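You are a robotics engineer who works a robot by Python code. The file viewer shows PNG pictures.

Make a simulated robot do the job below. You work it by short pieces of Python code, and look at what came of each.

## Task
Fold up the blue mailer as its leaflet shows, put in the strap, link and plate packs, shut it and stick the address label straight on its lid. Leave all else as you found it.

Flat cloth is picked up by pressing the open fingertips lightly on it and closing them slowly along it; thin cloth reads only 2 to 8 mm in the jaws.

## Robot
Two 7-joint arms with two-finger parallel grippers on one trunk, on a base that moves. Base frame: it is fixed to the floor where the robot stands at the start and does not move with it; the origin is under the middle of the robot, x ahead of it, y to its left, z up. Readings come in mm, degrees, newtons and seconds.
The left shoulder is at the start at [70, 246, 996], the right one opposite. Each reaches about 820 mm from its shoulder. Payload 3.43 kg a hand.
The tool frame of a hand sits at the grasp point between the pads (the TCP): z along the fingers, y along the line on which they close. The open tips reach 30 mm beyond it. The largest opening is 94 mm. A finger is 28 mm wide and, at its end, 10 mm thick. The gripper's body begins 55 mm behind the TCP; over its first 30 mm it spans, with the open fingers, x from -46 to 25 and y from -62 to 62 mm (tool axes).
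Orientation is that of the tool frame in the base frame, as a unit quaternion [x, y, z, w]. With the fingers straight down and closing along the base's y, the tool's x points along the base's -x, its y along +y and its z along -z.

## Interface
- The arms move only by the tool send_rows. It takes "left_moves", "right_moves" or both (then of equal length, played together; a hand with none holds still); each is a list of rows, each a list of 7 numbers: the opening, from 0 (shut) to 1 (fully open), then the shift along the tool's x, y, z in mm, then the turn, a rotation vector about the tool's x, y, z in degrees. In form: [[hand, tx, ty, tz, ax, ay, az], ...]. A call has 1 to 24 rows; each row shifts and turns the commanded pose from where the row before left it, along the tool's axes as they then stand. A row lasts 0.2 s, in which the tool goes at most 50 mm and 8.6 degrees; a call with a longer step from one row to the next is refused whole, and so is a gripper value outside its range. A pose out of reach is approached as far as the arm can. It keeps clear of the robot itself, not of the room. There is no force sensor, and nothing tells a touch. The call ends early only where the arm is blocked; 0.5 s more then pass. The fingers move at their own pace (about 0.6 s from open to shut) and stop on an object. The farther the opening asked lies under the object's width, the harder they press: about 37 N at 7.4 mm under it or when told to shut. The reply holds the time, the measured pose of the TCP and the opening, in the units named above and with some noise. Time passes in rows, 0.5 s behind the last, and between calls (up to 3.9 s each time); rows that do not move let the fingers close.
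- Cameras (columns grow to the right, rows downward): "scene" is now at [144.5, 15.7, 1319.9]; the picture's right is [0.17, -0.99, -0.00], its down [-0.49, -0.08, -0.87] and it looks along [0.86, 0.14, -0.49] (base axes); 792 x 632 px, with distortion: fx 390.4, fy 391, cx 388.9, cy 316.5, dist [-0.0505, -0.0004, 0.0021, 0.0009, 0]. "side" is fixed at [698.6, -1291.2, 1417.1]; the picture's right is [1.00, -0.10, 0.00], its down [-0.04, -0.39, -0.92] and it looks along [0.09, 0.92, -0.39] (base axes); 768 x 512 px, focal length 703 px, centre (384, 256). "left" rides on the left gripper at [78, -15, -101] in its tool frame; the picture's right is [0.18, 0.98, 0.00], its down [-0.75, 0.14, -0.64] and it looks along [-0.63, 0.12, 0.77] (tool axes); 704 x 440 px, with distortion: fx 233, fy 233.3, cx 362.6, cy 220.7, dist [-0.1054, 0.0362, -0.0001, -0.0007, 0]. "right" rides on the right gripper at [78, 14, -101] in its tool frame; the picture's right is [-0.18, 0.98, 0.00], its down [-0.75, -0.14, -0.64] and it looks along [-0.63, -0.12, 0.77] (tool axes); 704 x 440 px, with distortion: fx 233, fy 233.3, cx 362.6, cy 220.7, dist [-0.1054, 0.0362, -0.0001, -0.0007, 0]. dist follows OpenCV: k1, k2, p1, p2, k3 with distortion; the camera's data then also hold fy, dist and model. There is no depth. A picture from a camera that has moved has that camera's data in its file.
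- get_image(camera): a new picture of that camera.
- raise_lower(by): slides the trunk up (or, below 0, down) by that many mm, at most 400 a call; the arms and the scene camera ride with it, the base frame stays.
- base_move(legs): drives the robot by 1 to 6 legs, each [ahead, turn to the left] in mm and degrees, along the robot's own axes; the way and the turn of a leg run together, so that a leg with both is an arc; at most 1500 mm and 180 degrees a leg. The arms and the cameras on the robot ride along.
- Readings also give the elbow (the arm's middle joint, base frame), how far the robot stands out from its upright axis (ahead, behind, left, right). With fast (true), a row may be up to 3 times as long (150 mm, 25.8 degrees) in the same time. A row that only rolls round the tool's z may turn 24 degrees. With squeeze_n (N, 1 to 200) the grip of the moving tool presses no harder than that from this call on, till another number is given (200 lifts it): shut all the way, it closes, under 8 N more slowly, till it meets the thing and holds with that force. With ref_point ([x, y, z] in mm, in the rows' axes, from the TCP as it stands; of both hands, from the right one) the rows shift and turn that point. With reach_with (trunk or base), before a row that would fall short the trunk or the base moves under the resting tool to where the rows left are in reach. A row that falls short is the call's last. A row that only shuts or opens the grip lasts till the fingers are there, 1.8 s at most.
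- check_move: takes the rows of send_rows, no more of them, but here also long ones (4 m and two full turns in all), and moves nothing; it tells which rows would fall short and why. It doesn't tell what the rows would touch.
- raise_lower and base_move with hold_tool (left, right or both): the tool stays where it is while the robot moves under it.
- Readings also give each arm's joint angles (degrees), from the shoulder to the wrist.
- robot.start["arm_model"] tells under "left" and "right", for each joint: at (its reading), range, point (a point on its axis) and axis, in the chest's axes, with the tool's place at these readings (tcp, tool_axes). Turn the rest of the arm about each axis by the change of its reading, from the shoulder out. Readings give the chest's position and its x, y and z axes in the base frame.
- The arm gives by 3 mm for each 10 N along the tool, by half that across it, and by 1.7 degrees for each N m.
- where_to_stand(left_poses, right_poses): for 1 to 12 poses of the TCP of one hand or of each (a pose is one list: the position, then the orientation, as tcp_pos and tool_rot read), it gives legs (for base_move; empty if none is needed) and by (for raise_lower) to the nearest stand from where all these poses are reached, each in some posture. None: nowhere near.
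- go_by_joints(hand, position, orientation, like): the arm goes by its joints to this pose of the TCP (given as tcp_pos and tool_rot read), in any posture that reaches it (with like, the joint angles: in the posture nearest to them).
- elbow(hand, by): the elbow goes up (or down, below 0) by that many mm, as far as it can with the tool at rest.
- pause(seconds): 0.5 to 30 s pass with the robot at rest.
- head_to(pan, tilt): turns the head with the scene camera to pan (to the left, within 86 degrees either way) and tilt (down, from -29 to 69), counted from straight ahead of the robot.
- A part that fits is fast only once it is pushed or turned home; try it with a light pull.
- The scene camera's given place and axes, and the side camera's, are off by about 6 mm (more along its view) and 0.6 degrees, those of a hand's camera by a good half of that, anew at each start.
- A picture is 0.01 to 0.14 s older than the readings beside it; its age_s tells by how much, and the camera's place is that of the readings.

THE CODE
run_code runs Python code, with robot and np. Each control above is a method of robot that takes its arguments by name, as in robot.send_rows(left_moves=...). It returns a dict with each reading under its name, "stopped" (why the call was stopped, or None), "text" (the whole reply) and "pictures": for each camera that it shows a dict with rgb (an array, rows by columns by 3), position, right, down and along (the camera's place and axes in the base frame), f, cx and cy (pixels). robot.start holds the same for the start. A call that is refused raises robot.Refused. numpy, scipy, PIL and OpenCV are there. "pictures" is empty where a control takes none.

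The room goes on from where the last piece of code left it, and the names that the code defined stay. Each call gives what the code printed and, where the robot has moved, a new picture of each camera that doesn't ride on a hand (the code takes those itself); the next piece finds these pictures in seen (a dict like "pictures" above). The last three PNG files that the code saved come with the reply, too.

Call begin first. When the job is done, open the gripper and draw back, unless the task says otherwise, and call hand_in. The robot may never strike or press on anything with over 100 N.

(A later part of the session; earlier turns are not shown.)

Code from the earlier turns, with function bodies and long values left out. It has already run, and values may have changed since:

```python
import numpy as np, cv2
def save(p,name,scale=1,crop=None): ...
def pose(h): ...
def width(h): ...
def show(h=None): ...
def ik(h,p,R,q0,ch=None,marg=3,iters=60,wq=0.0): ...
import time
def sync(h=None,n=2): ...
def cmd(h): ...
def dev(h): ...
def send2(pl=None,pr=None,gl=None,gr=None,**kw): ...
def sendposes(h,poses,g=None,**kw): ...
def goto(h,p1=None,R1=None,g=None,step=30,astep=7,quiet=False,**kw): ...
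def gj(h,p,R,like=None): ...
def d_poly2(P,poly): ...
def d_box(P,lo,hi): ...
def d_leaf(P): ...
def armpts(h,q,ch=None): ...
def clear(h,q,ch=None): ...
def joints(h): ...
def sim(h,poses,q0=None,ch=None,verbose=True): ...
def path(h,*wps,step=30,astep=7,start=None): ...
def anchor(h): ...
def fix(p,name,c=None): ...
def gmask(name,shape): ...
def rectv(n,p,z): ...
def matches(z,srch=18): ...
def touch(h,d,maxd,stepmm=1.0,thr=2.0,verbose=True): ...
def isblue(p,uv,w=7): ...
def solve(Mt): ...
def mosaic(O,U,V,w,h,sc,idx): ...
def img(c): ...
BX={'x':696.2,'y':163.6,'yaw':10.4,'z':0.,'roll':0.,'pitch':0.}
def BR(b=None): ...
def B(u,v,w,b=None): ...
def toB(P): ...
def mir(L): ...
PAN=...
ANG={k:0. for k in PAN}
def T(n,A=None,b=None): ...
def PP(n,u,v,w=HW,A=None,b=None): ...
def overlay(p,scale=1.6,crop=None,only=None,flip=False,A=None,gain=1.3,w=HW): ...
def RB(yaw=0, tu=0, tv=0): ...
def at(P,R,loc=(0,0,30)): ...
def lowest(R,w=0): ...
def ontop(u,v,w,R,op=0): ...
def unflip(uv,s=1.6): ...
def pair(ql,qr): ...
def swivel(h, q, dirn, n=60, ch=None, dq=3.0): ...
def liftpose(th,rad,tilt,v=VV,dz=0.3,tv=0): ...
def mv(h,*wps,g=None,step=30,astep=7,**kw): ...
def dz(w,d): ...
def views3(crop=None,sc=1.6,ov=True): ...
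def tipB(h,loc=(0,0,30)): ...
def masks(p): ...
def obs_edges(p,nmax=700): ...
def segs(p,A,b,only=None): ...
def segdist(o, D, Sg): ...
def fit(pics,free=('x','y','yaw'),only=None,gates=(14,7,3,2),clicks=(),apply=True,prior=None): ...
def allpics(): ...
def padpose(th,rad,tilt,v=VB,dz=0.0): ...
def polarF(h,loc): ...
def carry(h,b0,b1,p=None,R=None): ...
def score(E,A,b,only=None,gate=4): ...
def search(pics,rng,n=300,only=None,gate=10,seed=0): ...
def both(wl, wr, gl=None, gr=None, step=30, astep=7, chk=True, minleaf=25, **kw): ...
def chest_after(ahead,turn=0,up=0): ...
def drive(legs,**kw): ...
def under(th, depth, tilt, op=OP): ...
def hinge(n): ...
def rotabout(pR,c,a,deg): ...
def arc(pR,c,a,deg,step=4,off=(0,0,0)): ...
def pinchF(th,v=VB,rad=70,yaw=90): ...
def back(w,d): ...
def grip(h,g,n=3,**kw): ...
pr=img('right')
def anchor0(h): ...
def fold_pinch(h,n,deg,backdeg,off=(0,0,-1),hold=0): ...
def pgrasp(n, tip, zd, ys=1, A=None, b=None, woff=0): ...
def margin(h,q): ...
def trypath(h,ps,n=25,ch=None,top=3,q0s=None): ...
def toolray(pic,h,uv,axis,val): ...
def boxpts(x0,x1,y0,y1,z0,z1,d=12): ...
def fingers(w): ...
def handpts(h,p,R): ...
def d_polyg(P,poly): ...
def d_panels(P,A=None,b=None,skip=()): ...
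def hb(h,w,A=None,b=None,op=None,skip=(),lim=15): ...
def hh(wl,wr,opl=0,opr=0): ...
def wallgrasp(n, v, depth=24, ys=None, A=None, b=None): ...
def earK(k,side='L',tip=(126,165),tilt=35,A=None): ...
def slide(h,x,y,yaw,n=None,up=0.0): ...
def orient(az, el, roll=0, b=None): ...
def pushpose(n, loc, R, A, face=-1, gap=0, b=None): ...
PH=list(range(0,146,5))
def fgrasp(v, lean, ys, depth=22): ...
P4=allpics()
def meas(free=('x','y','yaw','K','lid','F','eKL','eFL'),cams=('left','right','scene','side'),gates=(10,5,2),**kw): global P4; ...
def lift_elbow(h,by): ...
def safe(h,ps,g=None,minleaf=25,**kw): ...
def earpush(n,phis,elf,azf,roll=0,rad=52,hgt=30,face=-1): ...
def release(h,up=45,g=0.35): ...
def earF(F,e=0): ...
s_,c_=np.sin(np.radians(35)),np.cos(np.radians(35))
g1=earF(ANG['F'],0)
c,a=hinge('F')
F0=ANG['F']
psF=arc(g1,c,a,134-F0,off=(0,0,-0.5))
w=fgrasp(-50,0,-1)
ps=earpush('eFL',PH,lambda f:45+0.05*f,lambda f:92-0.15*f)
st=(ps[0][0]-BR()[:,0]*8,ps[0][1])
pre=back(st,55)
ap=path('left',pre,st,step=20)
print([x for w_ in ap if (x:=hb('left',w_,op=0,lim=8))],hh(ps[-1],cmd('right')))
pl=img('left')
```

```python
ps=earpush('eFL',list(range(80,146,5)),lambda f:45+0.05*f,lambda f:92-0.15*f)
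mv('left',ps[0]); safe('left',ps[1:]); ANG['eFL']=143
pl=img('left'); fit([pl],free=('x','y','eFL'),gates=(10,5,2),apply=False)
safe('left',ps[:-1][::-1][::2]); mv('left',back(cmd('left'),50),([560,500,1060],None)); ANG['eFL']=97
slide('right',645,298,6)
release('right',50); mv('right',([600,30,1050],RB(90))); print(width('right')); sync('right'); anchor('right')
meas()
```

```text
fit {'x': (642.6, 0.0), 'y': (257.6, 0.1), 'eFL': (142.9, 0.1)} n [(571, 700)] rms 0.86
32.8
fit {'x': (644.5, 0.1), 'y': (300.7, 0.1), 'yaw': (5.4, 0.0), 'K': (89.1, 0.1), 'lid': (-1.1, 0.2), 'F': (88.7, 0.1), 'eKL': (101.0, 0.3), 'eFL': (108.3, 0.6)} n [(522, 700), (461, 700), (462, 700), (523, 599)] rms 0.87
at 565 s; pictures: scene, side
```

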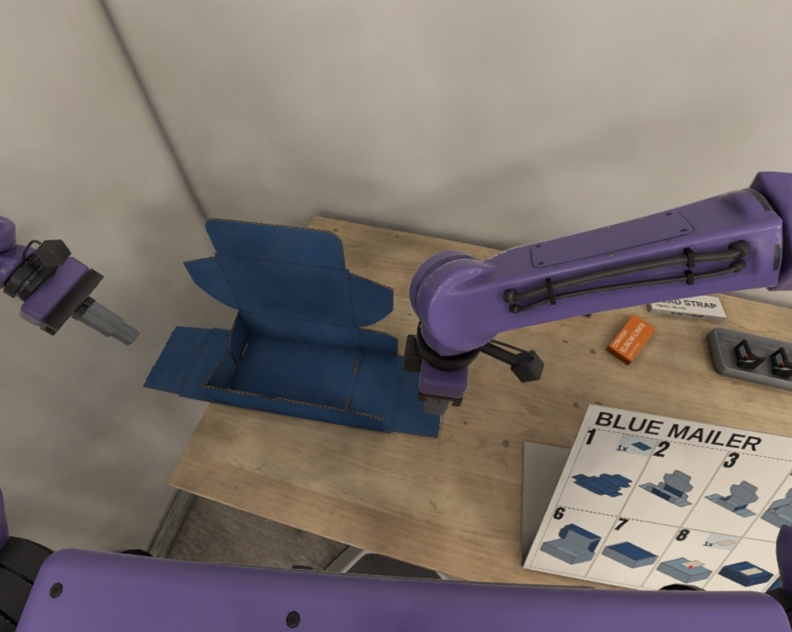

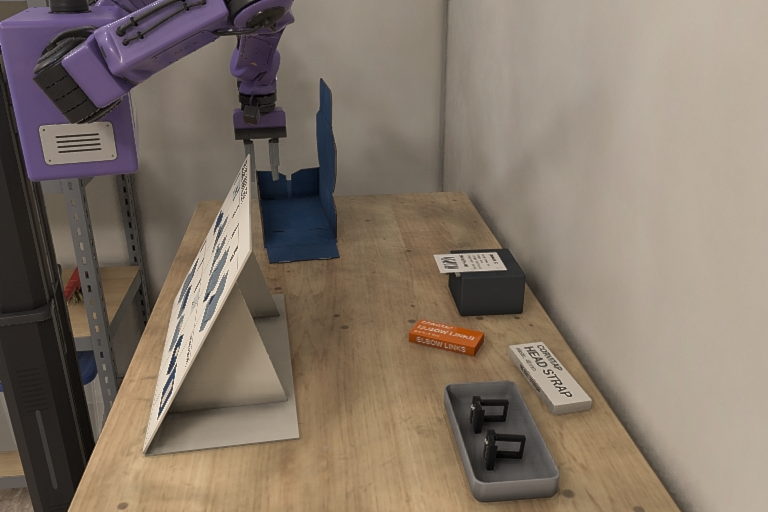

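```python
wl=fgrasp(45,20,-1); print(hb('left',wl,op=25,skip=('F',)))
grip('left',0.27); mv('left',dz(back(wl,55),20),back(wl,40)); mv('left',wl,step=15); print(grip('left',0,squeeze_n=40),dev('left'))
assert width('left')<4
grip('right',0); sync('right'); pr=img('right'); fit([pr],free=('x','y','yaw'),gates=(7,3,2))
ps=earpush('eFR',PH,lambda f:70,lambda f:-92+0.15*f,180)
print([(ph,x) for ph,w_ in zip(PH,ps) if (x:=hb('right',w_,dict(ANG,eFR=ph),op=0,skip=('eFR',),lim=14))],hh(cmd('left'),ps[-1]))
st=(ps[0][0]-BR()[:,0]*8,ps[0][1]); pre=back(st,65)
ap=path('right',pre,st,step=20); print([x for w_ in ap if (x:=hb('right',w_,op=0,lim=5))])
safe('right',ap); safe('right',ps[:29]); ANG['eFR']=140; print(dev('right'))
pr=img('right'); fit([pr],free=('x','y','eFR'),gates=(10,5,2),apply=False); save(overlay(pr,flip=True),'r')
```

```text
{}
5.9 (array([ 0.3, -1.3,  0.4]), array([0.1, 0.2, 0.2]))
Traceback (most recent call last):
  File "code93", line 4, in <module>
    assert width('left')<4
           ^^^^^^^^^^^^^^^
AssertionError
at 570 s; pictures: scene, side
```

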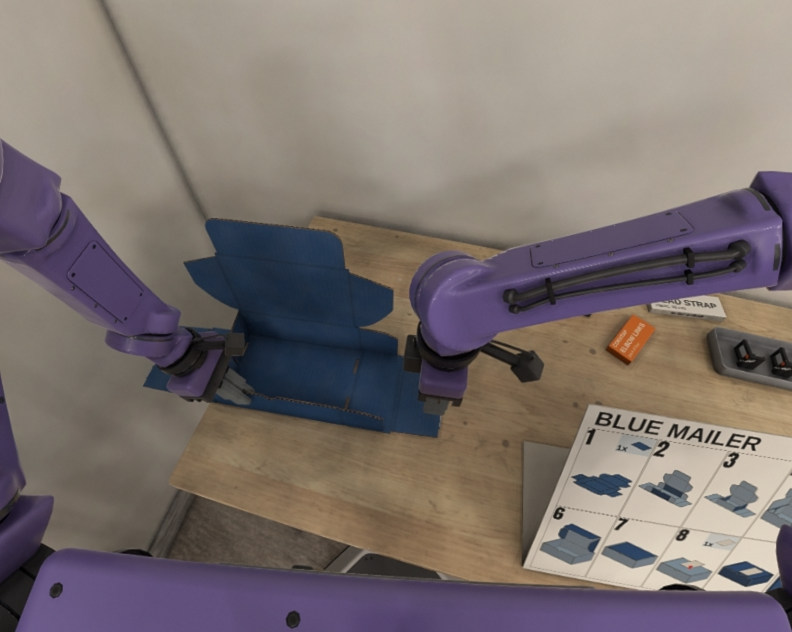

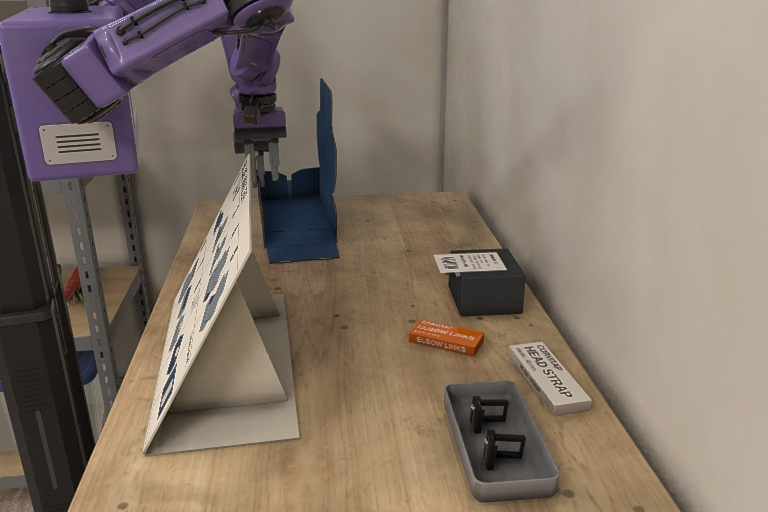

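```python
grip('left',0.15); wl=fgrasp(45,20,-1,depth=17); mv('left',wl,step=5); print(grip('left',0,squeeze_n=40),dev('left'))
assert width('left')<4
grip('right',0); pr=img('right'); fit([pr],free=('x','y','yaw'),gates=(7,3,2))
ps=earpush('eFR',PH,lambda f:70,lambda f:-92+0.15*f,180)
print([(ph,x) for ph,w_ in zip(PH,ps) if (x:=hb('right',w_,dict(ANG,eFR=ph),op=0,skip=('eFR',),lim=14))],hh(cmd('left'),ps[-1]))
st=(ps[0][0]-BR()[:,0]*8,ps[0][1]); pre=back(st,65)
ap=path('right',pre,st,step=20); print([x for w_ in ap if (x:=hb('right',w_,op=0,lim=5))])
safe('right',ap); safe('right',ps[:29]); ANG['eFR']=140; print(dev('right'))
pr=img('right'); fit([pr],free=('x','y','eFR'),gates=(10,5,2),apply=False); save(overlay(pr,flip=True),'r')
```

```text
2.4 (array([-0.3, -0.9, -1.3]), array([-0. ,  0.2,  0.2]))
fit {'x': (645.8, 0.3), 'y': (301.4, 0.1), 'yaw': (5.1, 0.1)} n [(519, 700)] rms 0.77
[] 77
[]
(array([ 1.8, -0.2,  0.4]), array([-0.3,  0.4, -0.3]))
fit {'x': (647.9, 0.1), 'y': (298.5, 0.1), 'eFR': (143.0, 0.7)} n [(489, 700)] rms 0.61
at 585 s; pictures: scene, side, r.png
```

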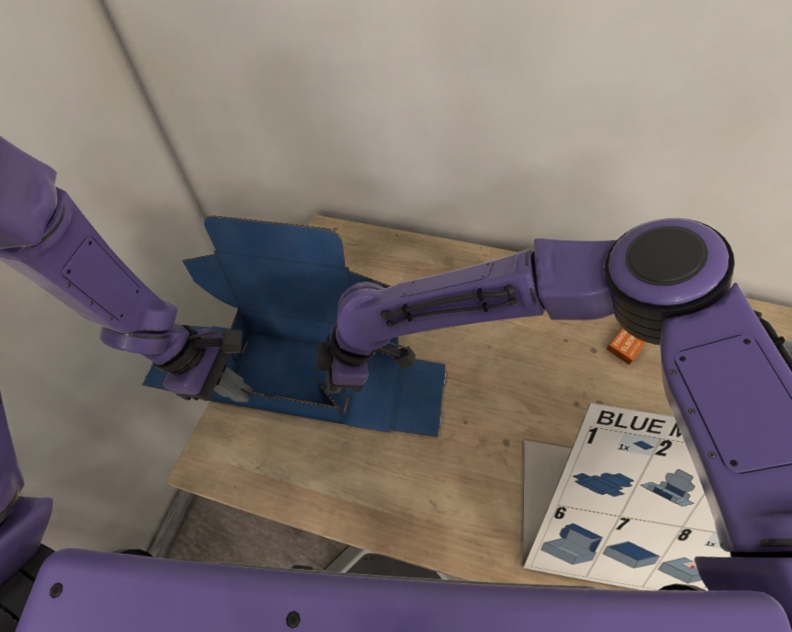

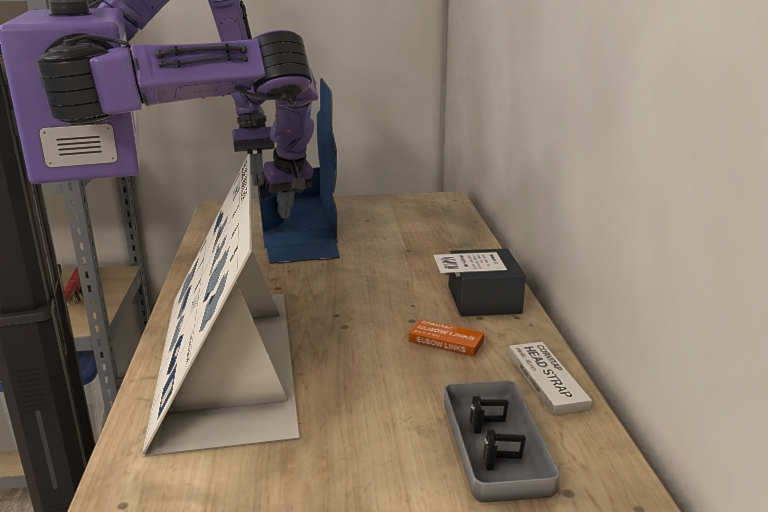

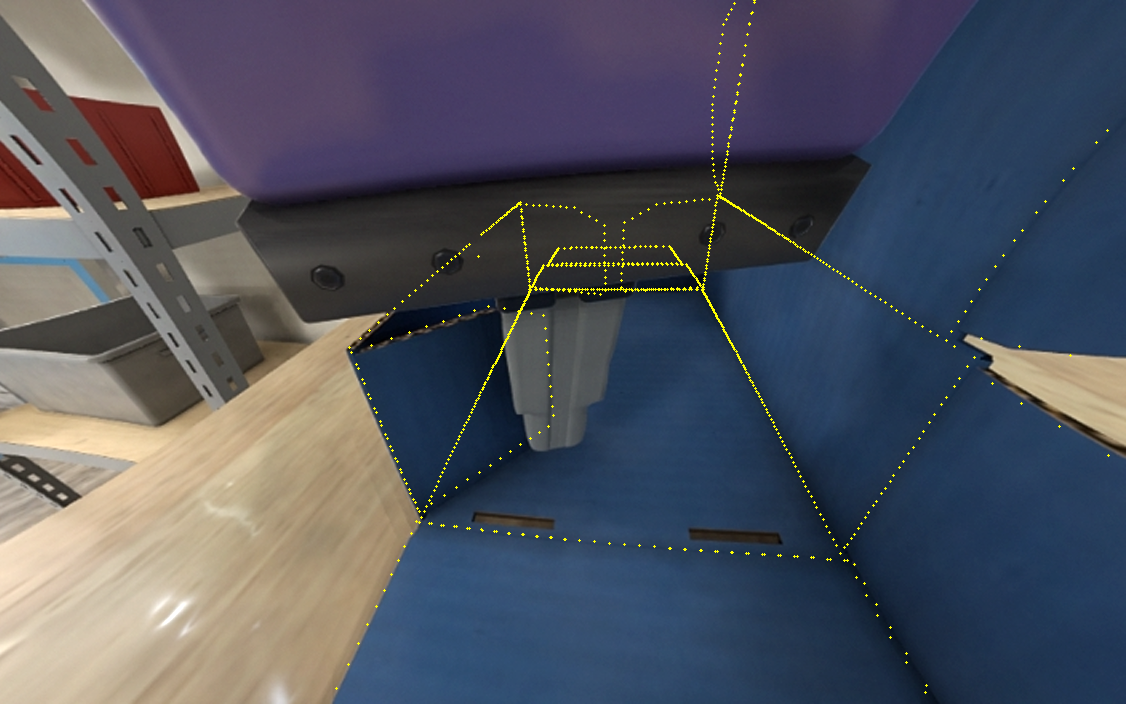

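```python
safe('right',ps[14:28][::-1][::2]); mv('right',back(cmd('right'),70)); ANG['eFR']=100
meas(free=('x','y','yaw','K','eFR','eKR')); show('right')
def best_posture(h,q,w,ch=None):
    # postures on the same branch as q, at pose w
    q,e,_=ik(h,*w,q,ch)
    if e>1: return []
    return [q]+[x for x,_ in swivel(h,q,1,ch=ch)[3::5]]+[x for x,_ in swivel(h,q,-1,ch=ch)[3::5]]
t0=time.time(); res=[]; PHc=[0,20,40,60,80,100,120,140]
for roll in (180,140,100,220):
  for e0,ke in((42,0.1),(50,0.05)):
    for az0,kaz in((-88,-0.2),(-100,-0.2),(-100,-0.4)):
        ps=earpush('eKR',PHc,lambda f:e0+ke*f,lambda f:az0+kaz*f,roll)
        cl=min([20]+[v for ph,w_ in zip(PHc,ps) for v in hb('right',w_,dict(ANG,eKR=ph),lim=20).values()])
        if cl<8: continue
        q,e,ws=sim('right',path('right',back(ps[0],50),astep=15,step=50),verbose=False)
        if e>2: continue
        for o in trypath('right',[back(ps[0],50)]+ps,q0s=best_posture('right',q,back(ps[0],50)),top=1): res.append((o[0],roll,e0,ke,az0,kaz,cl,np.round(o[1]),np.round(o[2]),o[3]))
res.sort(key=lambda r:-r[0])
for r_ in res[:8]: print(round(r_[0]),*r_[1:])
print(time.time()-t0)
```

```text
fit {'x': (644.3, 0.1), 'y': (299.9, 0.1), 'yaw': (5.7, 0.0), 'K': (88.0, 0.0), 'eFR': (104.2, 1.7), 'eKR': (-0.7, 0.1)} n [(478, 523), (666, 700), (406, 700), (450, 600)] rms 0.91
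right [634.  117.4 977.1] z [-0.09, 0.34, -0.94] y [-0.97, -0.25, 0.0] w 0.0 J [111, 17, 54, 110, -61, -43, -2] elb [648.0, -231.6, 1332.9]
t 588.7 chest [249.9, -3.4, 1246.5] base [250.7, -1.6, 12.0]
14 140 50 0.05 -100 -0.2 11 [ 91.  34.  63.  97. -69. -29. -55.] [  85.    9.   65.   96. -116.  -53.   37.] {'leaf': 29, 'table': 60}
14 220 50 0.05 -100 -0.2 13 [ 91.  34.  63.  97. -70. -29.  25.] [  85.    9.   66.   96. -117.  -53.  117.] {'leaf': 28, 'table': 63}
12 180 50 0.05 -100 -0.2 14 [ 91.  35.  63.  98. -72. -29. -13.] [  84.    9.   66.   96. -116.  -54.   77.] {'leaf': 25, 'table': 53}
11 100 50 0.05 -100 -0.2 11 [ 90.  35.  65.  98. -73. -30. -92.] [  84.    9.   67.   95. -116.  -54.   -5.] {'leaf': 22, 'table': 62}
9 180 50 0.05 -100 -0.4 14 [ 118.    8.   24.   98.   62.  -17. -122.] [  83.    1.   67.   93.   24.   76. -109.] {'leaf': 19, 'table': 53}
9 180 42 0.1 -100 -0.4 11 [ 105.   26.   39.   99.   30.  -10. -112.] [  84.   -0.   65.   93.   24.   75. -106.] {'leaf': 18, 'table': 31}
8 220 42 0.1 -88 -0.2 15 [112.  10.  23.  89.  59. -36. -82.] [  90.   10.   60.   95.   47.   39. -100.] {'leaf': 41, 'table': 51}
8 220 50 0.05 -100 -0.4 13 [118.   6.  23.  97.  65. -20. -83.] [ 82.   1.  68.  92.  23.  77. -70.] {'leaf': 16, 'table': 64}
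32.80645728111267
at 589 s; pictures: scene, side
```

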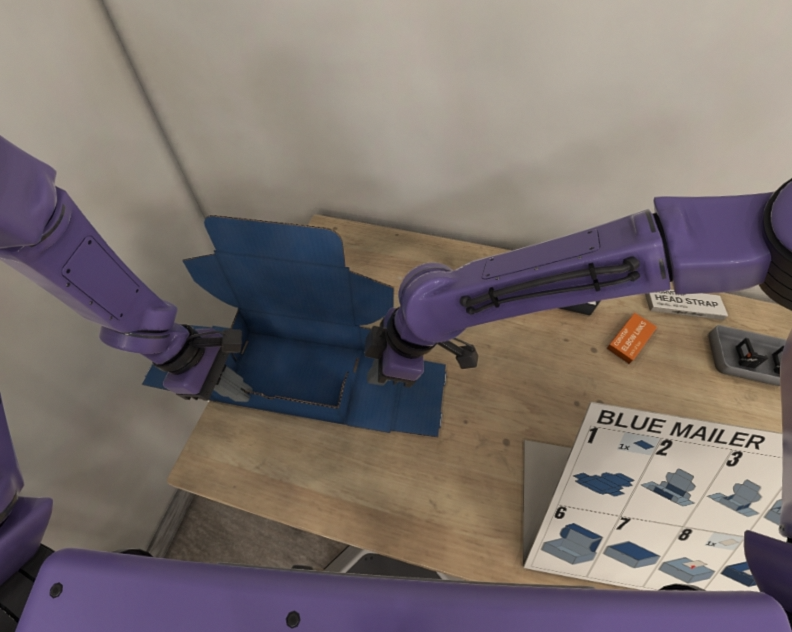

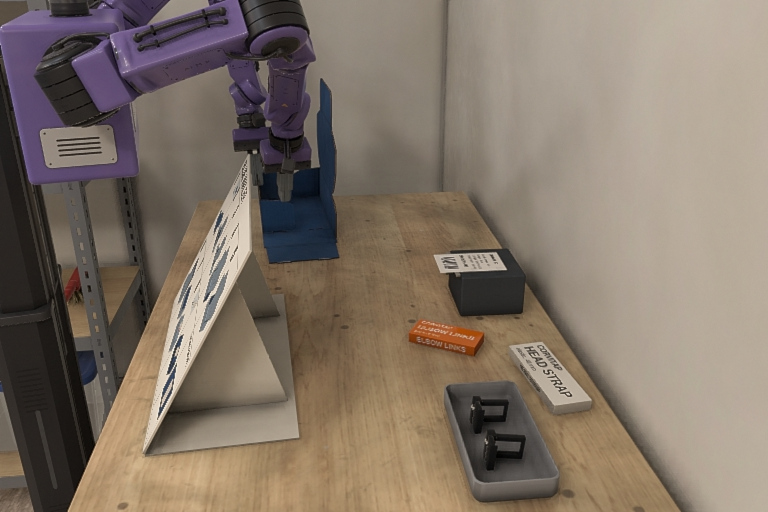

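```python
ps=earpush('eKR',PH,lambda f:48+0.07*f,lambda f:-100-0.2*f,180)
st=(ps[0][0]+BR()[:,0]*8,ps[0][1]); pre=(st[0]-BR()[:,1]*42+[0,0,15],st[1])
ap=path('right',dz(pre,50),pre,st,step=20); bad=[x for w_ in ap if (x:=hb('right',w_,op=0,lim=6))]; print(bad)
assert not bad
safe('right',ap); print(np.round(joints('right')),clear('right',joints('right'))['leaf'],dev('right')[0])
safe('right',ps[:29]); ANG['eKR']=140; print(dev('right'),np.round(joints('right')),clear('right',joints('right'))['leaf'])
pr=img('right'); fit([pr],free=('x','y','K','eKR'),gates=(10,5,2),apply=False); save(overlay(pr,flip=True),'r')
```

```text
[]
[ 94.  22.  50.  88. -46. -15. -38.] 62 [-0.7 -0.8  0.4]
(array([-1.2, -0.1, -0.4]), array([-0.2,  0.2, -0.2])) [115. -15.  36.  96.  49.  21. -85.] 129
fit {'x': (645.2, 0.0), 'y': (298.0, 0.1), 'K': (87.1, 0.4), 'eKR': (137.0, 6.2)} n [(619, 700)] rms 0.56
at 602 s; pictures: scene, side, r.png
```

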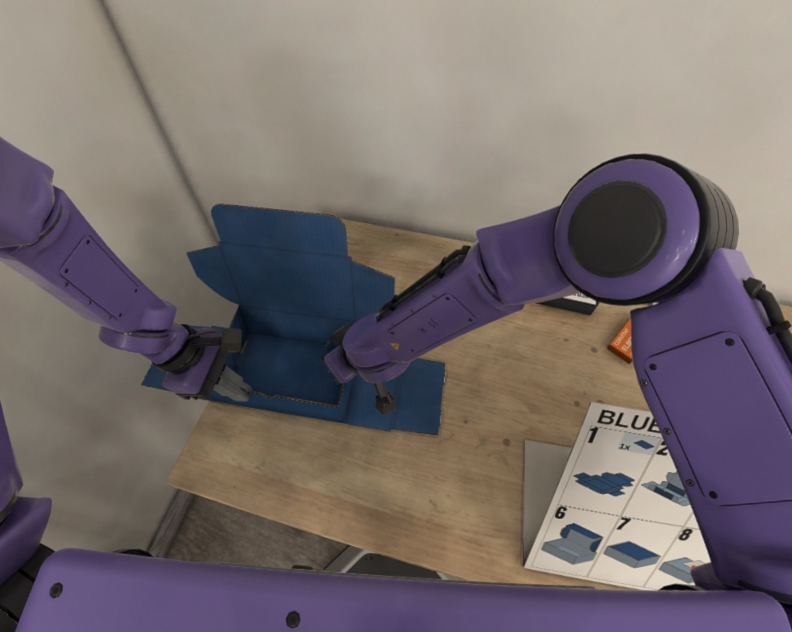

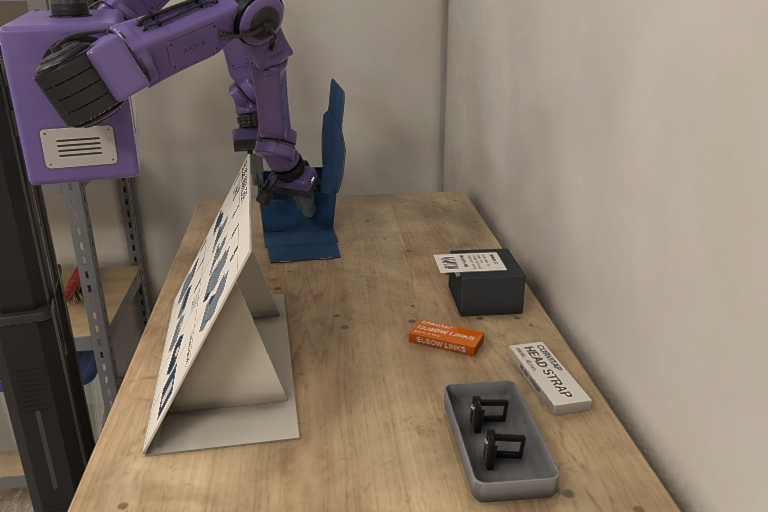

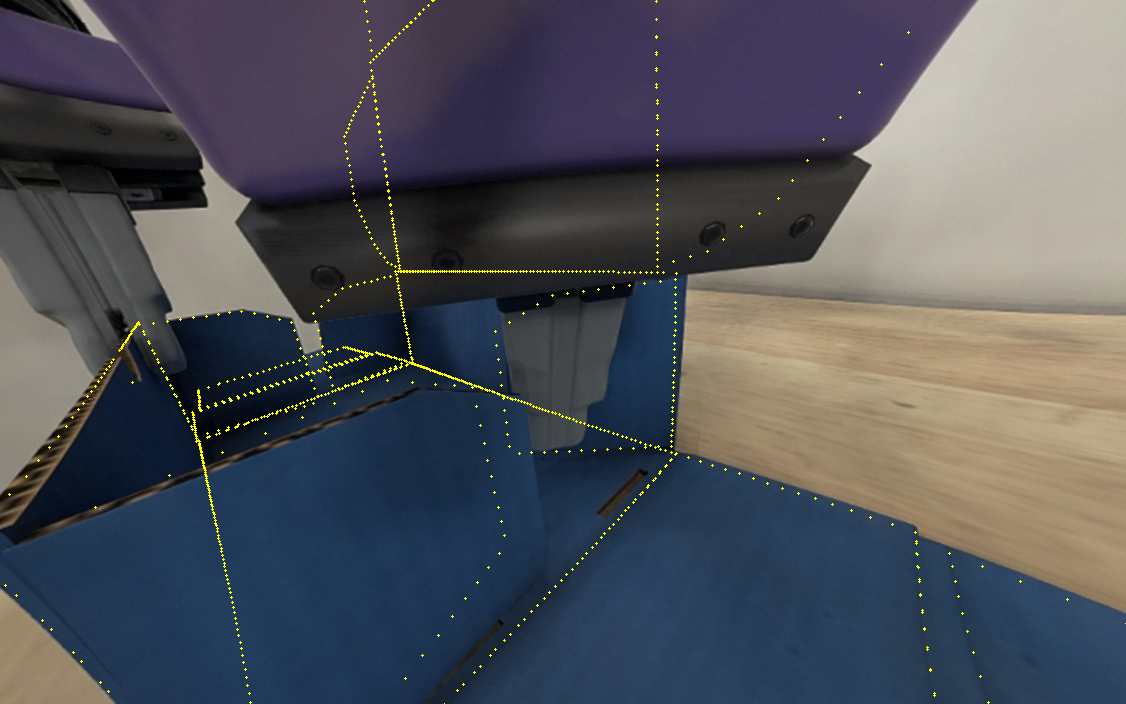

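```python
safe('right',ps[29:30]); safe('right',ps[14:29][::-1][::2]); mv('right',back(cmd('right'),60)); ANG['eKR']=98; ANG['eFR']=98
mv('right',(B(0,-190,175),orient(-90,80,180)))
meas(free=('x','y','yaw','K','lid','eFR','eKR')); save(overlay(P4['right'],flip=True),'r'); show()
```

```text
fit {'x': (643.9, 0.0), 'y': (300.2, 0.1), 'yaw': (5.6, 0.0), 'K': (80.9, 0.1), 'lid': (2.4, 0.2), 'eFR': (107.9, 2.5), 'eKR': (112.6, 2.0)} n [(445, 481), (631, 700), (469, 700), (457, 563)] rms 0.71
left [561.2 347.1 940.7] z [0.05, -0.34, -0.94] y [-1.0, -0.09, -0.02] w 2.4 J [137, 6, -15, 124, 62, -36, 27] elb [470.5, 334.9, 1434.6]
right [ 664.2  109.6 1025.3] z [-0.02, 0.18, -0.98] y [-1.0, -0.1, -0.0] w 0.0 J [140, -8, 35, 105, -6, -37, -30] elb [550.9, -128.4, 1450.8]
t 608.6 chest [249.5, -1.6, 1247.4] base [250.7, -1.6, 12.0]
at 609 s; pictures: scene, side, r.png
```

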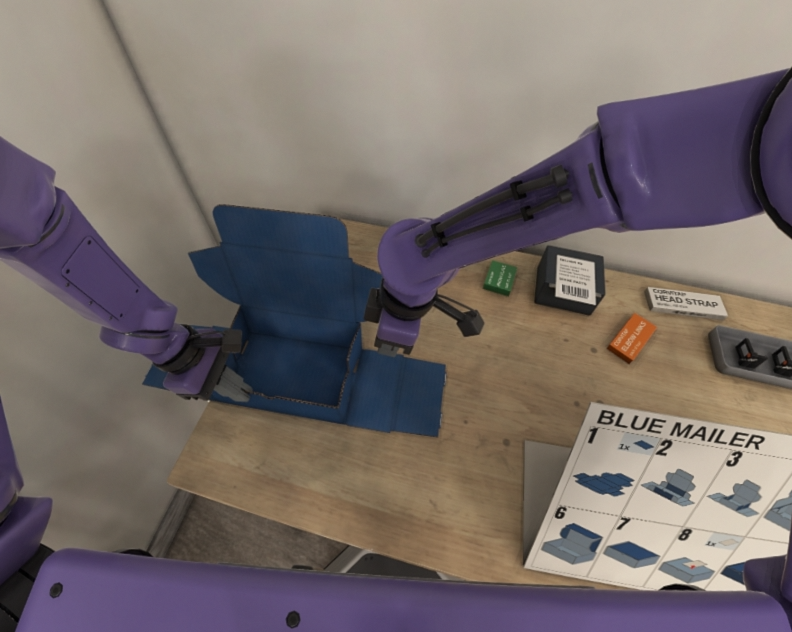

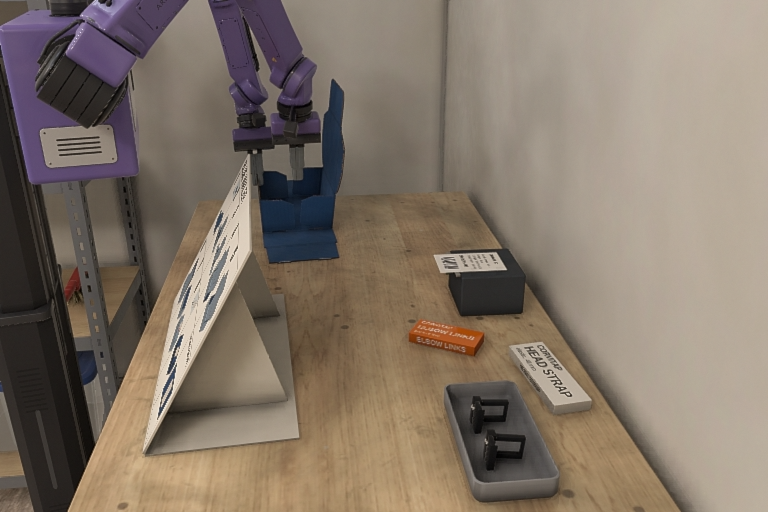

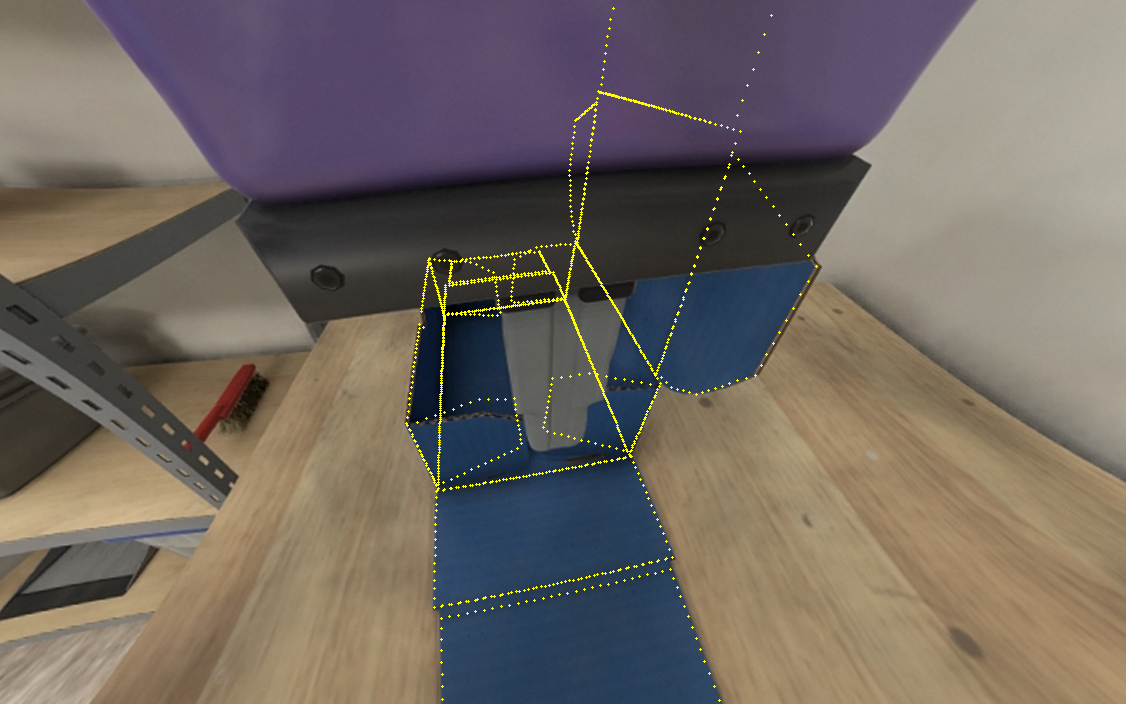

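```python
ANG.update(eFR=97,eKR=103)
R0=orient(-90,90,180)
w0=at(B(0,-68,38),R0); w1=at(B(0,-103.5,38),R0)
print(hb('right',w0,op=30),hb('right',w1,op=30),hh(cmd('left'),w0,3,30))
grip('right',0.32); mv('right',dz(w0,100),w0,step=20); mv('right',w1,step=6); print(toB(pose('right')[0]))
mv('right',w0,step=10); mv('right',dz(w0,100)); mv('right',(B(0,-120,185),orient(-90,100,180)))
ANG.update(eFR=94,eKR=95); pr=img('right'); save(overlay(pr,2.5,(150,20,600,330),flip=True),'r')
```

```text
{} {'f:eFR': 0, 'f:eKR': 0} 21
[  -0.7 -103.3   66.7]
at 620 s; pictures: scene, side, r.png
```

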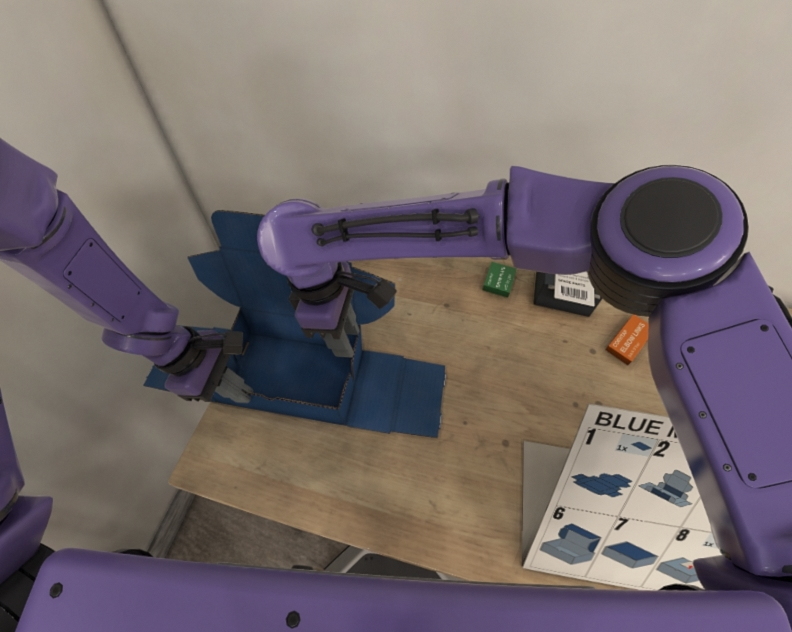

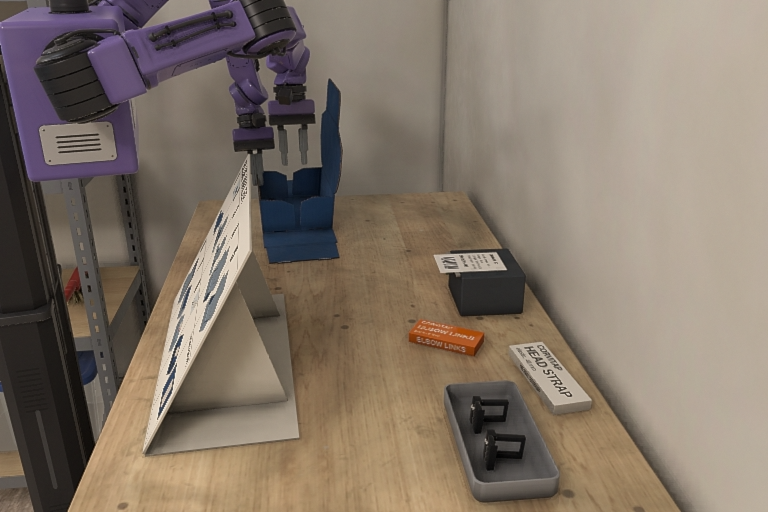

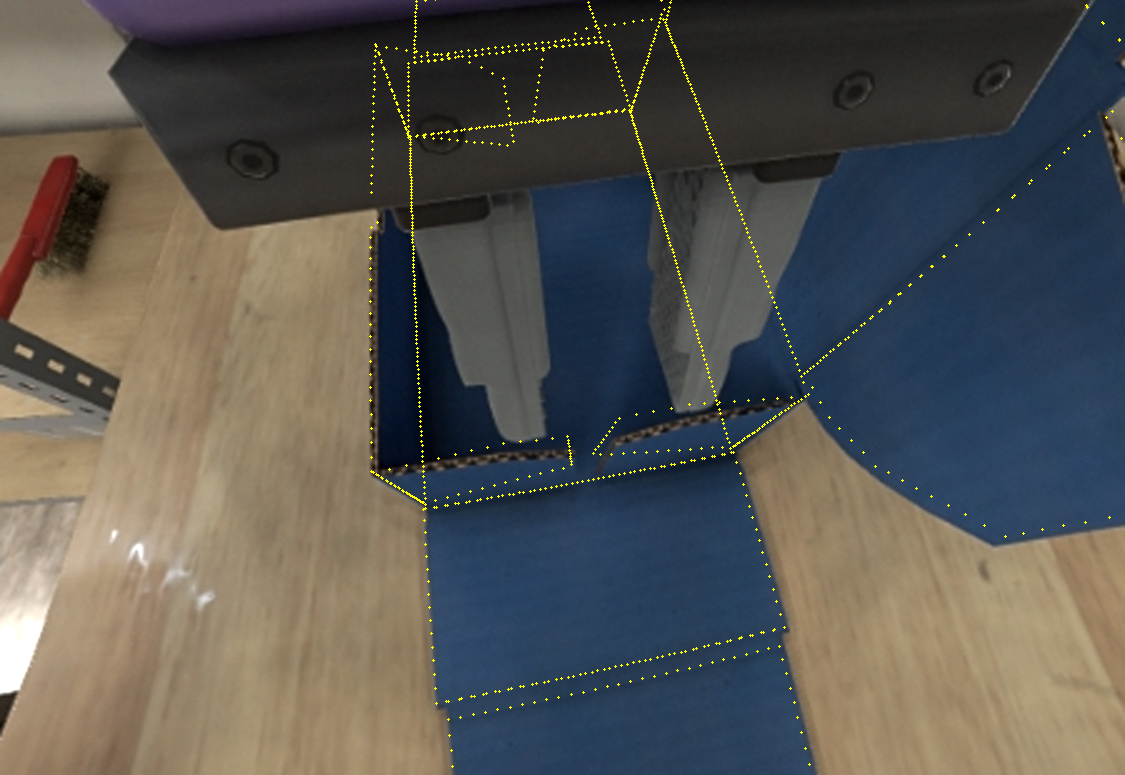

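```python
ANG.update(eFR=87,eKR=85)
release('left',55); mv('left',(B(0,150,190),orient(90,75,0))); sync('left'); anchor('left')
w=fgrasp(-55,0,-1); mv('right',dz(back(w,50),20),back(w,40),g=0.3); mv('right',w,step=15); print(grip('right',0,squeeze_n=40),dev('right'))
meas(free=('x','y','yaw','K','lid','F')); save(overlay(P4['left'],2.5,(150,0,600,310)),'l'); show()
```

```text
2.5 (array([-0.4,  0.7, -0.4]), array([ 0. ,  0. , -0.1]))
fit {'x': (644.5, 0.1), 'y': (300.6, 0.1), 'yaw': (5.5, 0.0), 'K': (83.6, 0.1), 'lid': (1.8, 0.2), 'F': (89.3, 0.1)} n [(545, 700), (537, 700), (503, 700), (524, 553)] rms 0.88
left [ 628.   447.8 1038.2] z [0.03, -0.26, -0.97] y [-1.0, -0.1, -0.0] w 32.8 J [140, 2, -25, 104, 52, -61, 52] elb [463.8, 319.7, 1457.5]
right [570.8 238.5 937.4] z [0.02, 0.0, -1.0] y [-1.0, -0.1, -0.02] w 2.5 J [95, -17, 64, 78, -58, -76, 30] elb [608.5, -65.5, 1269.2]
t 629.7 chest [250.5, -2.3, 1254.8] base [250.7, -1.6, 12.0]
at 630 s; pictures: scene, side, l.png
```

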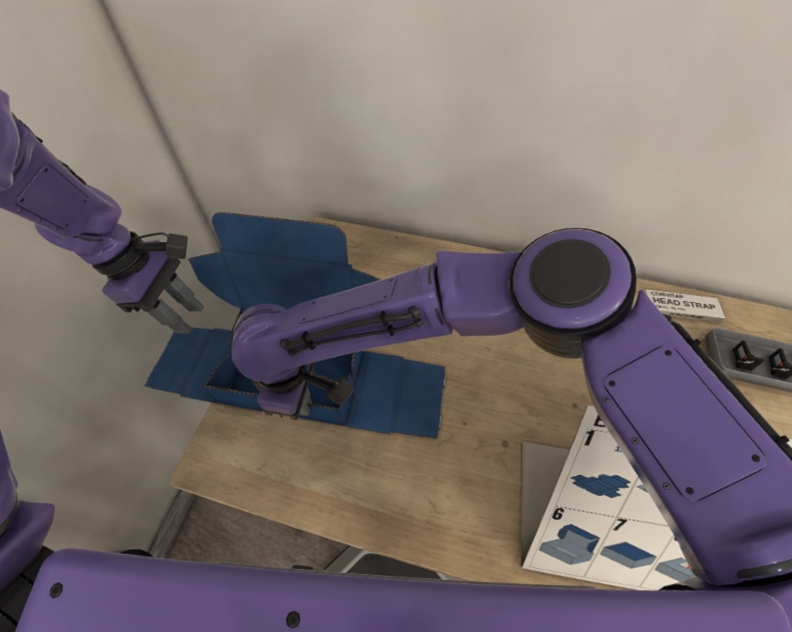

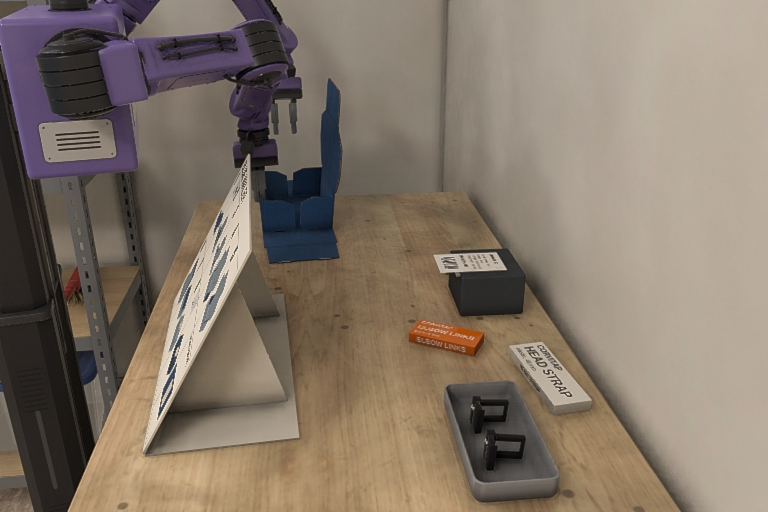

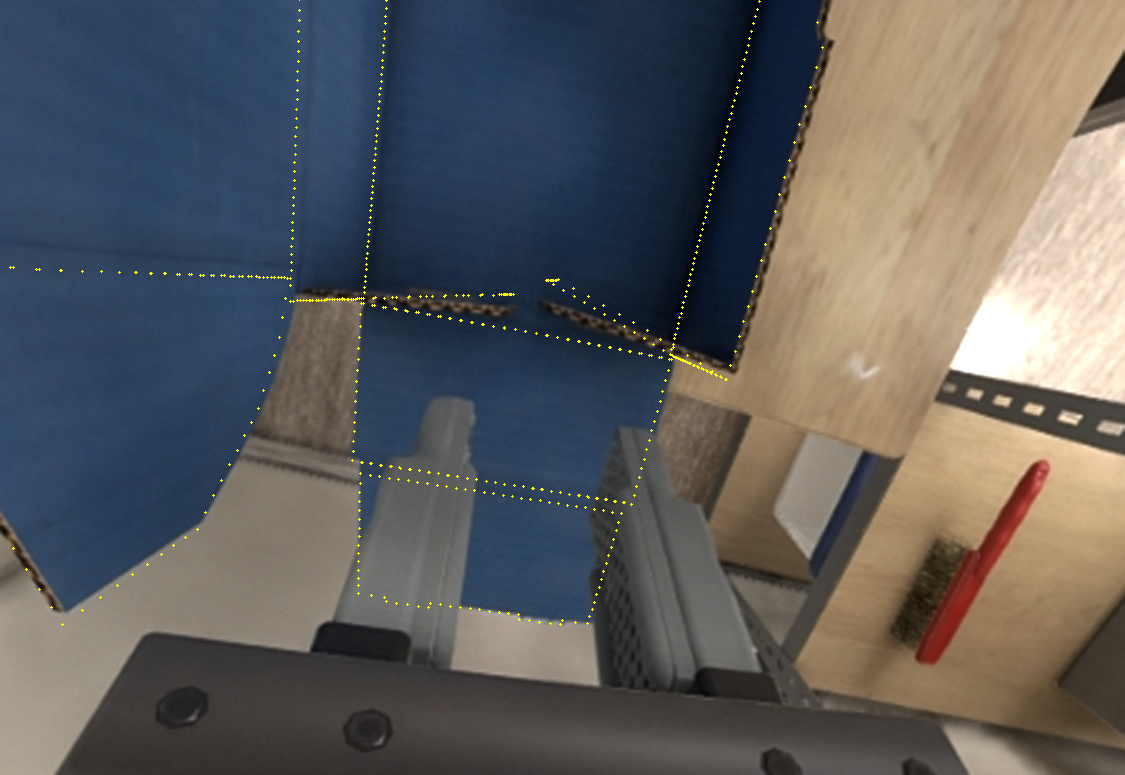

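```python
ANG.update(eFL=101,eKL=95)
def sideA(sn,S_,psi): return dict(ANG,**{'S'+sn:S_,'sp'+sn:psi/2,'I'+sn:psi/2})
def onefinger(w,s): return np.vstack([boxpts(-14,14,s*w/2,s*(w/2+10),5,30,2.5),boxpts(-14,14,s*(w/2-2.2),s*(w/2+15),-55,3,2.5)])
def rollpose(sn,S_,psi,al,w=None,rho=48,u0=0,yaw=0,back_=0.0):
    sg=1 if sn=='L' else -1; A=sideA(sn,S_,psi); R=RB(yaw,0,-sg*al); s=-sg*(1 if yaw==0 else -1)   # s: side of the inner finger in tool y
    Rp,t=T('I'+sn,A); nrm=-Rp[:,2]; c=Rp@np.array([u0,sg*(207.5+rho),0.])+t
    ww=56. if w is None else w
    for it in range(4):
        p=c-R@np.array([0,s*(ww/2+(5 if psi<65 else 0)),30.]); L=(onefinger(ww,s)@R.T+p-t)@Rp; ins=d_polyg(L[:,:2],PAN['I'+sn][3])<0.5
        p=p+nrm*(0-(-L[ins,2]).min())
        if w is not None: break
        O=toB(p+R@np.array([0,-s*ww/2,30.])); ww+= (121.7+back_-sg*O[1])/np.cos(np.radians(al))
    return (p,R),ww,A
def rollplan(sn,yaw=0,u0=0):
    out=[]
    for S_ in (0,6,12,20,28,36,44,52,60,68,76,83,90): out.append(rollpose(sn,S_,S_*0.32,np.interp(S_,[30,90],[50,30]),56,yaw=yaw,u0=u0))
    for psi in (38,47,56,64): out.append(rollpose(sn,90,psi,28,56,yaw=yaw,u0=u0))
    for psi in (72,81,90,99,108,117,126,135,144,152,160,166,172): out.append(rollpose(sn,90,psi,np.interp(psi,[90,150],[28,0]),None,yaw=yaw,u0=u0))
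    return out
RP=rollplan('L')
for w_,ww,A in RP[::2]:
    print(round(A['SL']),round(A['IL']*2),round(ww,1),toB(w_[0]+w_[1]@[0,-ww/2,30])[1:],toB(w_[0]+w_[1]@[0,ww/2,30])[1:],hb('left',w_,A,op=ww,skip=('IL',),lim=12),hh(w_,cmd('right'),ww,3))
e0=at(B(-20,80,40),RB(0)); 
q,e,ws=sim('left',path('left',(B(-10,110,180),RB(0)),dz(e0,60),e0))
s0=(RP[0][0][0]+BR()[:,1]*45+[0,0,-8],RP[0][0][1])
sim('left',path('left',dz(e0,100),dz(s0,110),s0,start=e0)+[r_[0] for r_ in RP],q)
```

```text
0 0 56 [258.7 -40.2] [294.7 -83.1] {} 312
12 4 56 [261.7   5.3] [297.7 -37.6] {} 299
28 9 56 [246.4  57.5] [282.4  14.6] {} 264
44 14 56 [216.6  96.4] [256.   56.6] {} 224
60 19 56 [181.3 120.2] [224.2  84.2] {} 185
76 24 56 [140.3 131.4] [186.4  99.6] {} 144
90 29 56 [103.3 129.8] [151.8 101.8] {} 109
90 47 56 [ 88.7 120.3] [138.2  94. ] {} 98
90 64 56 [ 78.7 107.6] [128.1  81.3] {'f:SL': 6, 'f:spL': 7} 93
90 81 60.0 [68.8 95.8] [121.7  67.6] {'f:SL': 0} 87
90 99 59.1 [67.6 80. ] [121.7  56.2] {'f:SL': 0} 90
90 117 52.4 [71.2 64.8] [121.7  50.9] {'f:SL': 0} 83
90 135 42.8 [79.2 51.4] [121.7  46.2] {'f:SL': 0, 'f:spL': 6} 75
90 152 31.6 [90.1 41.7] [121.7  41.7] {'f:SL': 0, 'f:spL': 4} 69
90 166 21.0 [100.7  36.4] [121.7  36.4] {'f:eFL': 2, 'f:SL': 0, 'f:spL': 1} 75
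sim left err 0.0 q [130, 1, -7, 112, 21, -21, -22] {}
sim left err 87.3 q [126, 2, -12, 105, 29, -27, -29] {'wallL': -36}
at 630 s; pictures: none, as the robot has not moved
```

```python
mv('left',([560,440,1080],RB(0)),g=0.35); grip('left',0)
slide('right',590,208,8)
meas(free=('x','y','yaw','K','lid','F'))
e0=at(B(-20,76,40),RB(0)); e1=at(B(-20,97.5,40),RB(0)); print(hb('left',e0,op=0),hh(e0,cmd('right')))
mv('left',dz(e0,100),e0,step=20); mv('left',e1,step=5); print(toB(pose('left')[0])); mv('left',e0,step=10); mv('left',dz(e0,100),(B(0,130,170),RB(0,-12,0)))
ANG.update(eFL=95,eKL=94); pl=img('left'); save(overlay(pl,2.5,(150,0,600,310),flip=True),'l')
def rollplan(sn,yaw=0,u0=0):
    out=[]
    for S_ in (0,6,12,20,28,36,44,52,60,68,76,83,90): out.append(rollpose(sn,S_,S_*0.32,np.interp(S_,[30,90],[42,30]),56,yaw=yaw,u0=u0))
    for psi in (38,47,56,64): out.append(rollpose(sn,90,psi,28,56,yaw=yaw,u0=u0))
    for psi in (72,81,90,99,108,117,126,135,144,152,160,166,172): out.append(rollpose(sn,90,psi,np.interp(psi,[90,150],[28,0]),None,yaw=yaw,u0=u0))
    return out
RP=rollplan('L'); w0=RP[0][0]; print(w0[0]+w0[1]@[0,-38,30])
s0=(w0[0]+BR()[:,1]*48+[0,0,-8],w0[1])
sim('left',path('left',dz(s0,110),s0)+[r_[0] for r_ in RP])
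```

```text
fit {'x': (589.5, 0.1), 'y': (207.8, 0.1), 'yaw': (7.9, 0.0), 'K': (84.2, 0.1), 'lid': (1.6, 0.2), 'F': (91.9, 0.1)} n [(606, 700), (423, 700), (522, 700), (475, 592)] rms 0.85
{} 35
[-20.8  96.1  69.5]
[555.1 457.2 806. ]
sim left err 0.1 q [134, -4, -2, 124, 26, -12, -22] {'wallL': 49}
at 645 s; pictures: scene, side, l.png
```

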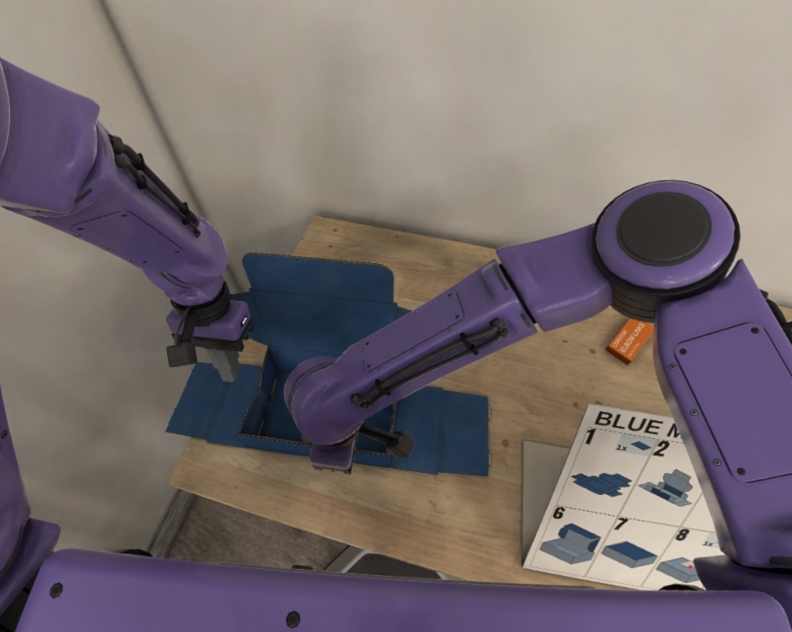

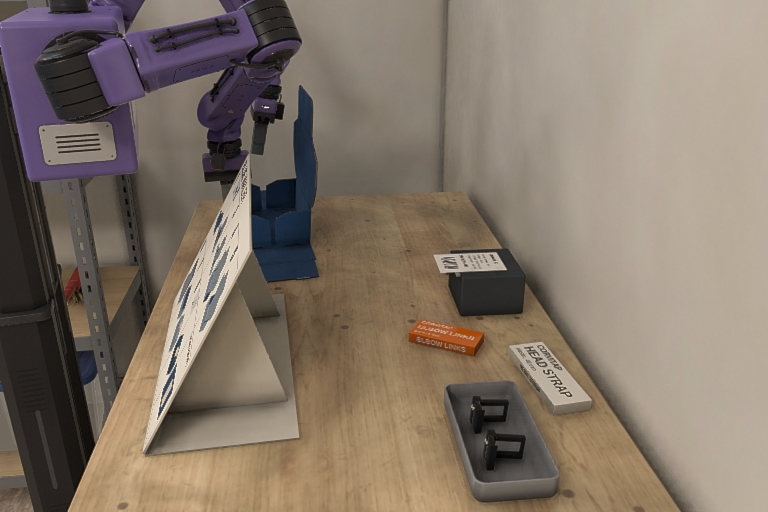

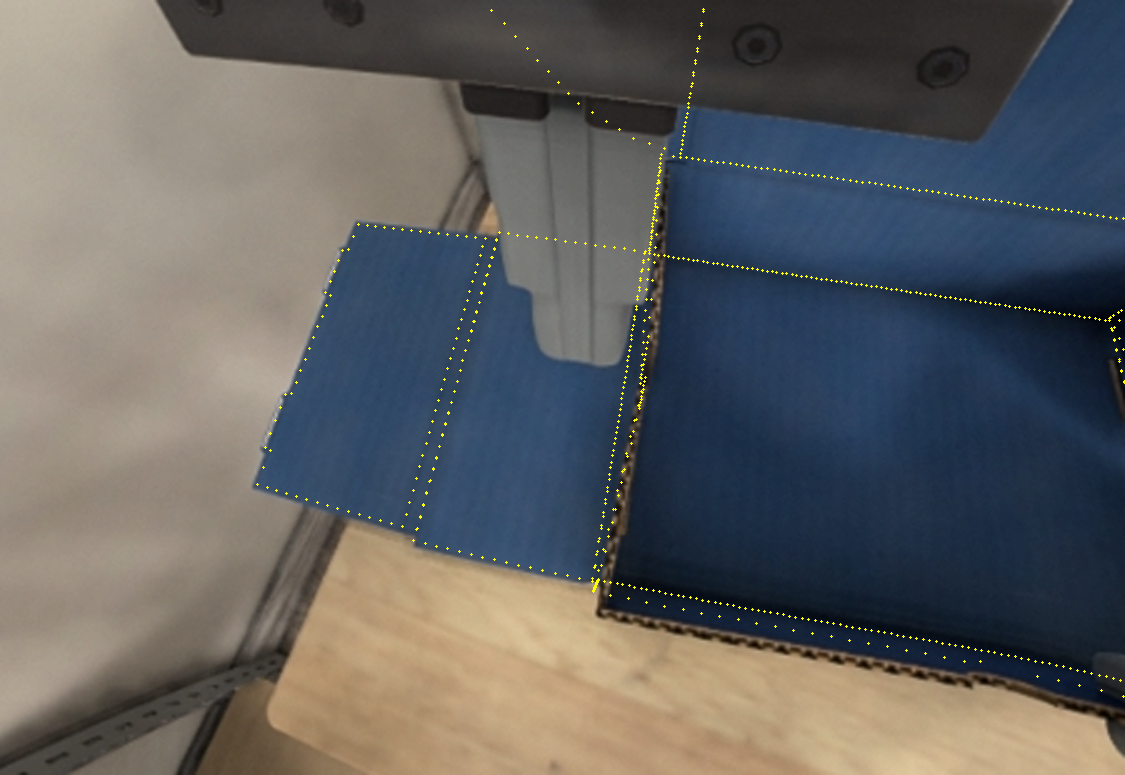

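```python
show()
print(BX, ANG)
```

```text
left [ 570.5  336.8 1018.1] z [-0.21, -0.04, -0.98] y [-0.14, 0.99, -0.01] w 0.0 J [149, -8, -6, 122, 26, -48, -5] elb [443.6, 257.3, 1484.0]
right [519.3 143.3 937.4] z [0.01, 0.0, -1.0] y [-0.99, -0.14, -0.01] w 2.5 J [104, -6, 61, 108, -67, -68, 41] elb [633.7, -118.5, 1307.1]
t 644.7 chest [249.4, -1.9, 1251.1] base [250.7, -1.6, 12.0]
{'x': 589.5478134789948, 'y': 207.7629251330528, 'yaw': 7.86646139688327, 'z': 0.0, 'roll': 0.0, 'pitch': 0.0} {'base': 0.0, 'F': 91.93697032636051, 'K': 84.2346345115543, 'lid': 1.6074471435113344, 'tuck': 0.0, 'eFL': 95, 'eKL': 94, 'dL': 0.0, 'SL': -2.6310555685593626, 'spL': 0.0, 'IL': 0.0, 'eFR': 87, 'eKR': 85, 'dR': 0.0, 'SR': 0.0, 'spR': 0.0, 'IR': 0.0}
at 645 s; pictures: none, as the robot has not moved
```

```python
P4=allpics()
from PIL import Image
Image.fromarray(overlay(P4['scene'],1.6)).save('a.png')
Image.fromarray(overlay(P4['left'],1.8,flip=True)).save('b.png')
Image.fromarray(overlay(P4['side'],3,crop=(150,50,500,300))).save('c.png')
```

```text
at 645 s; pictures: a.png, b.png, c.png
```

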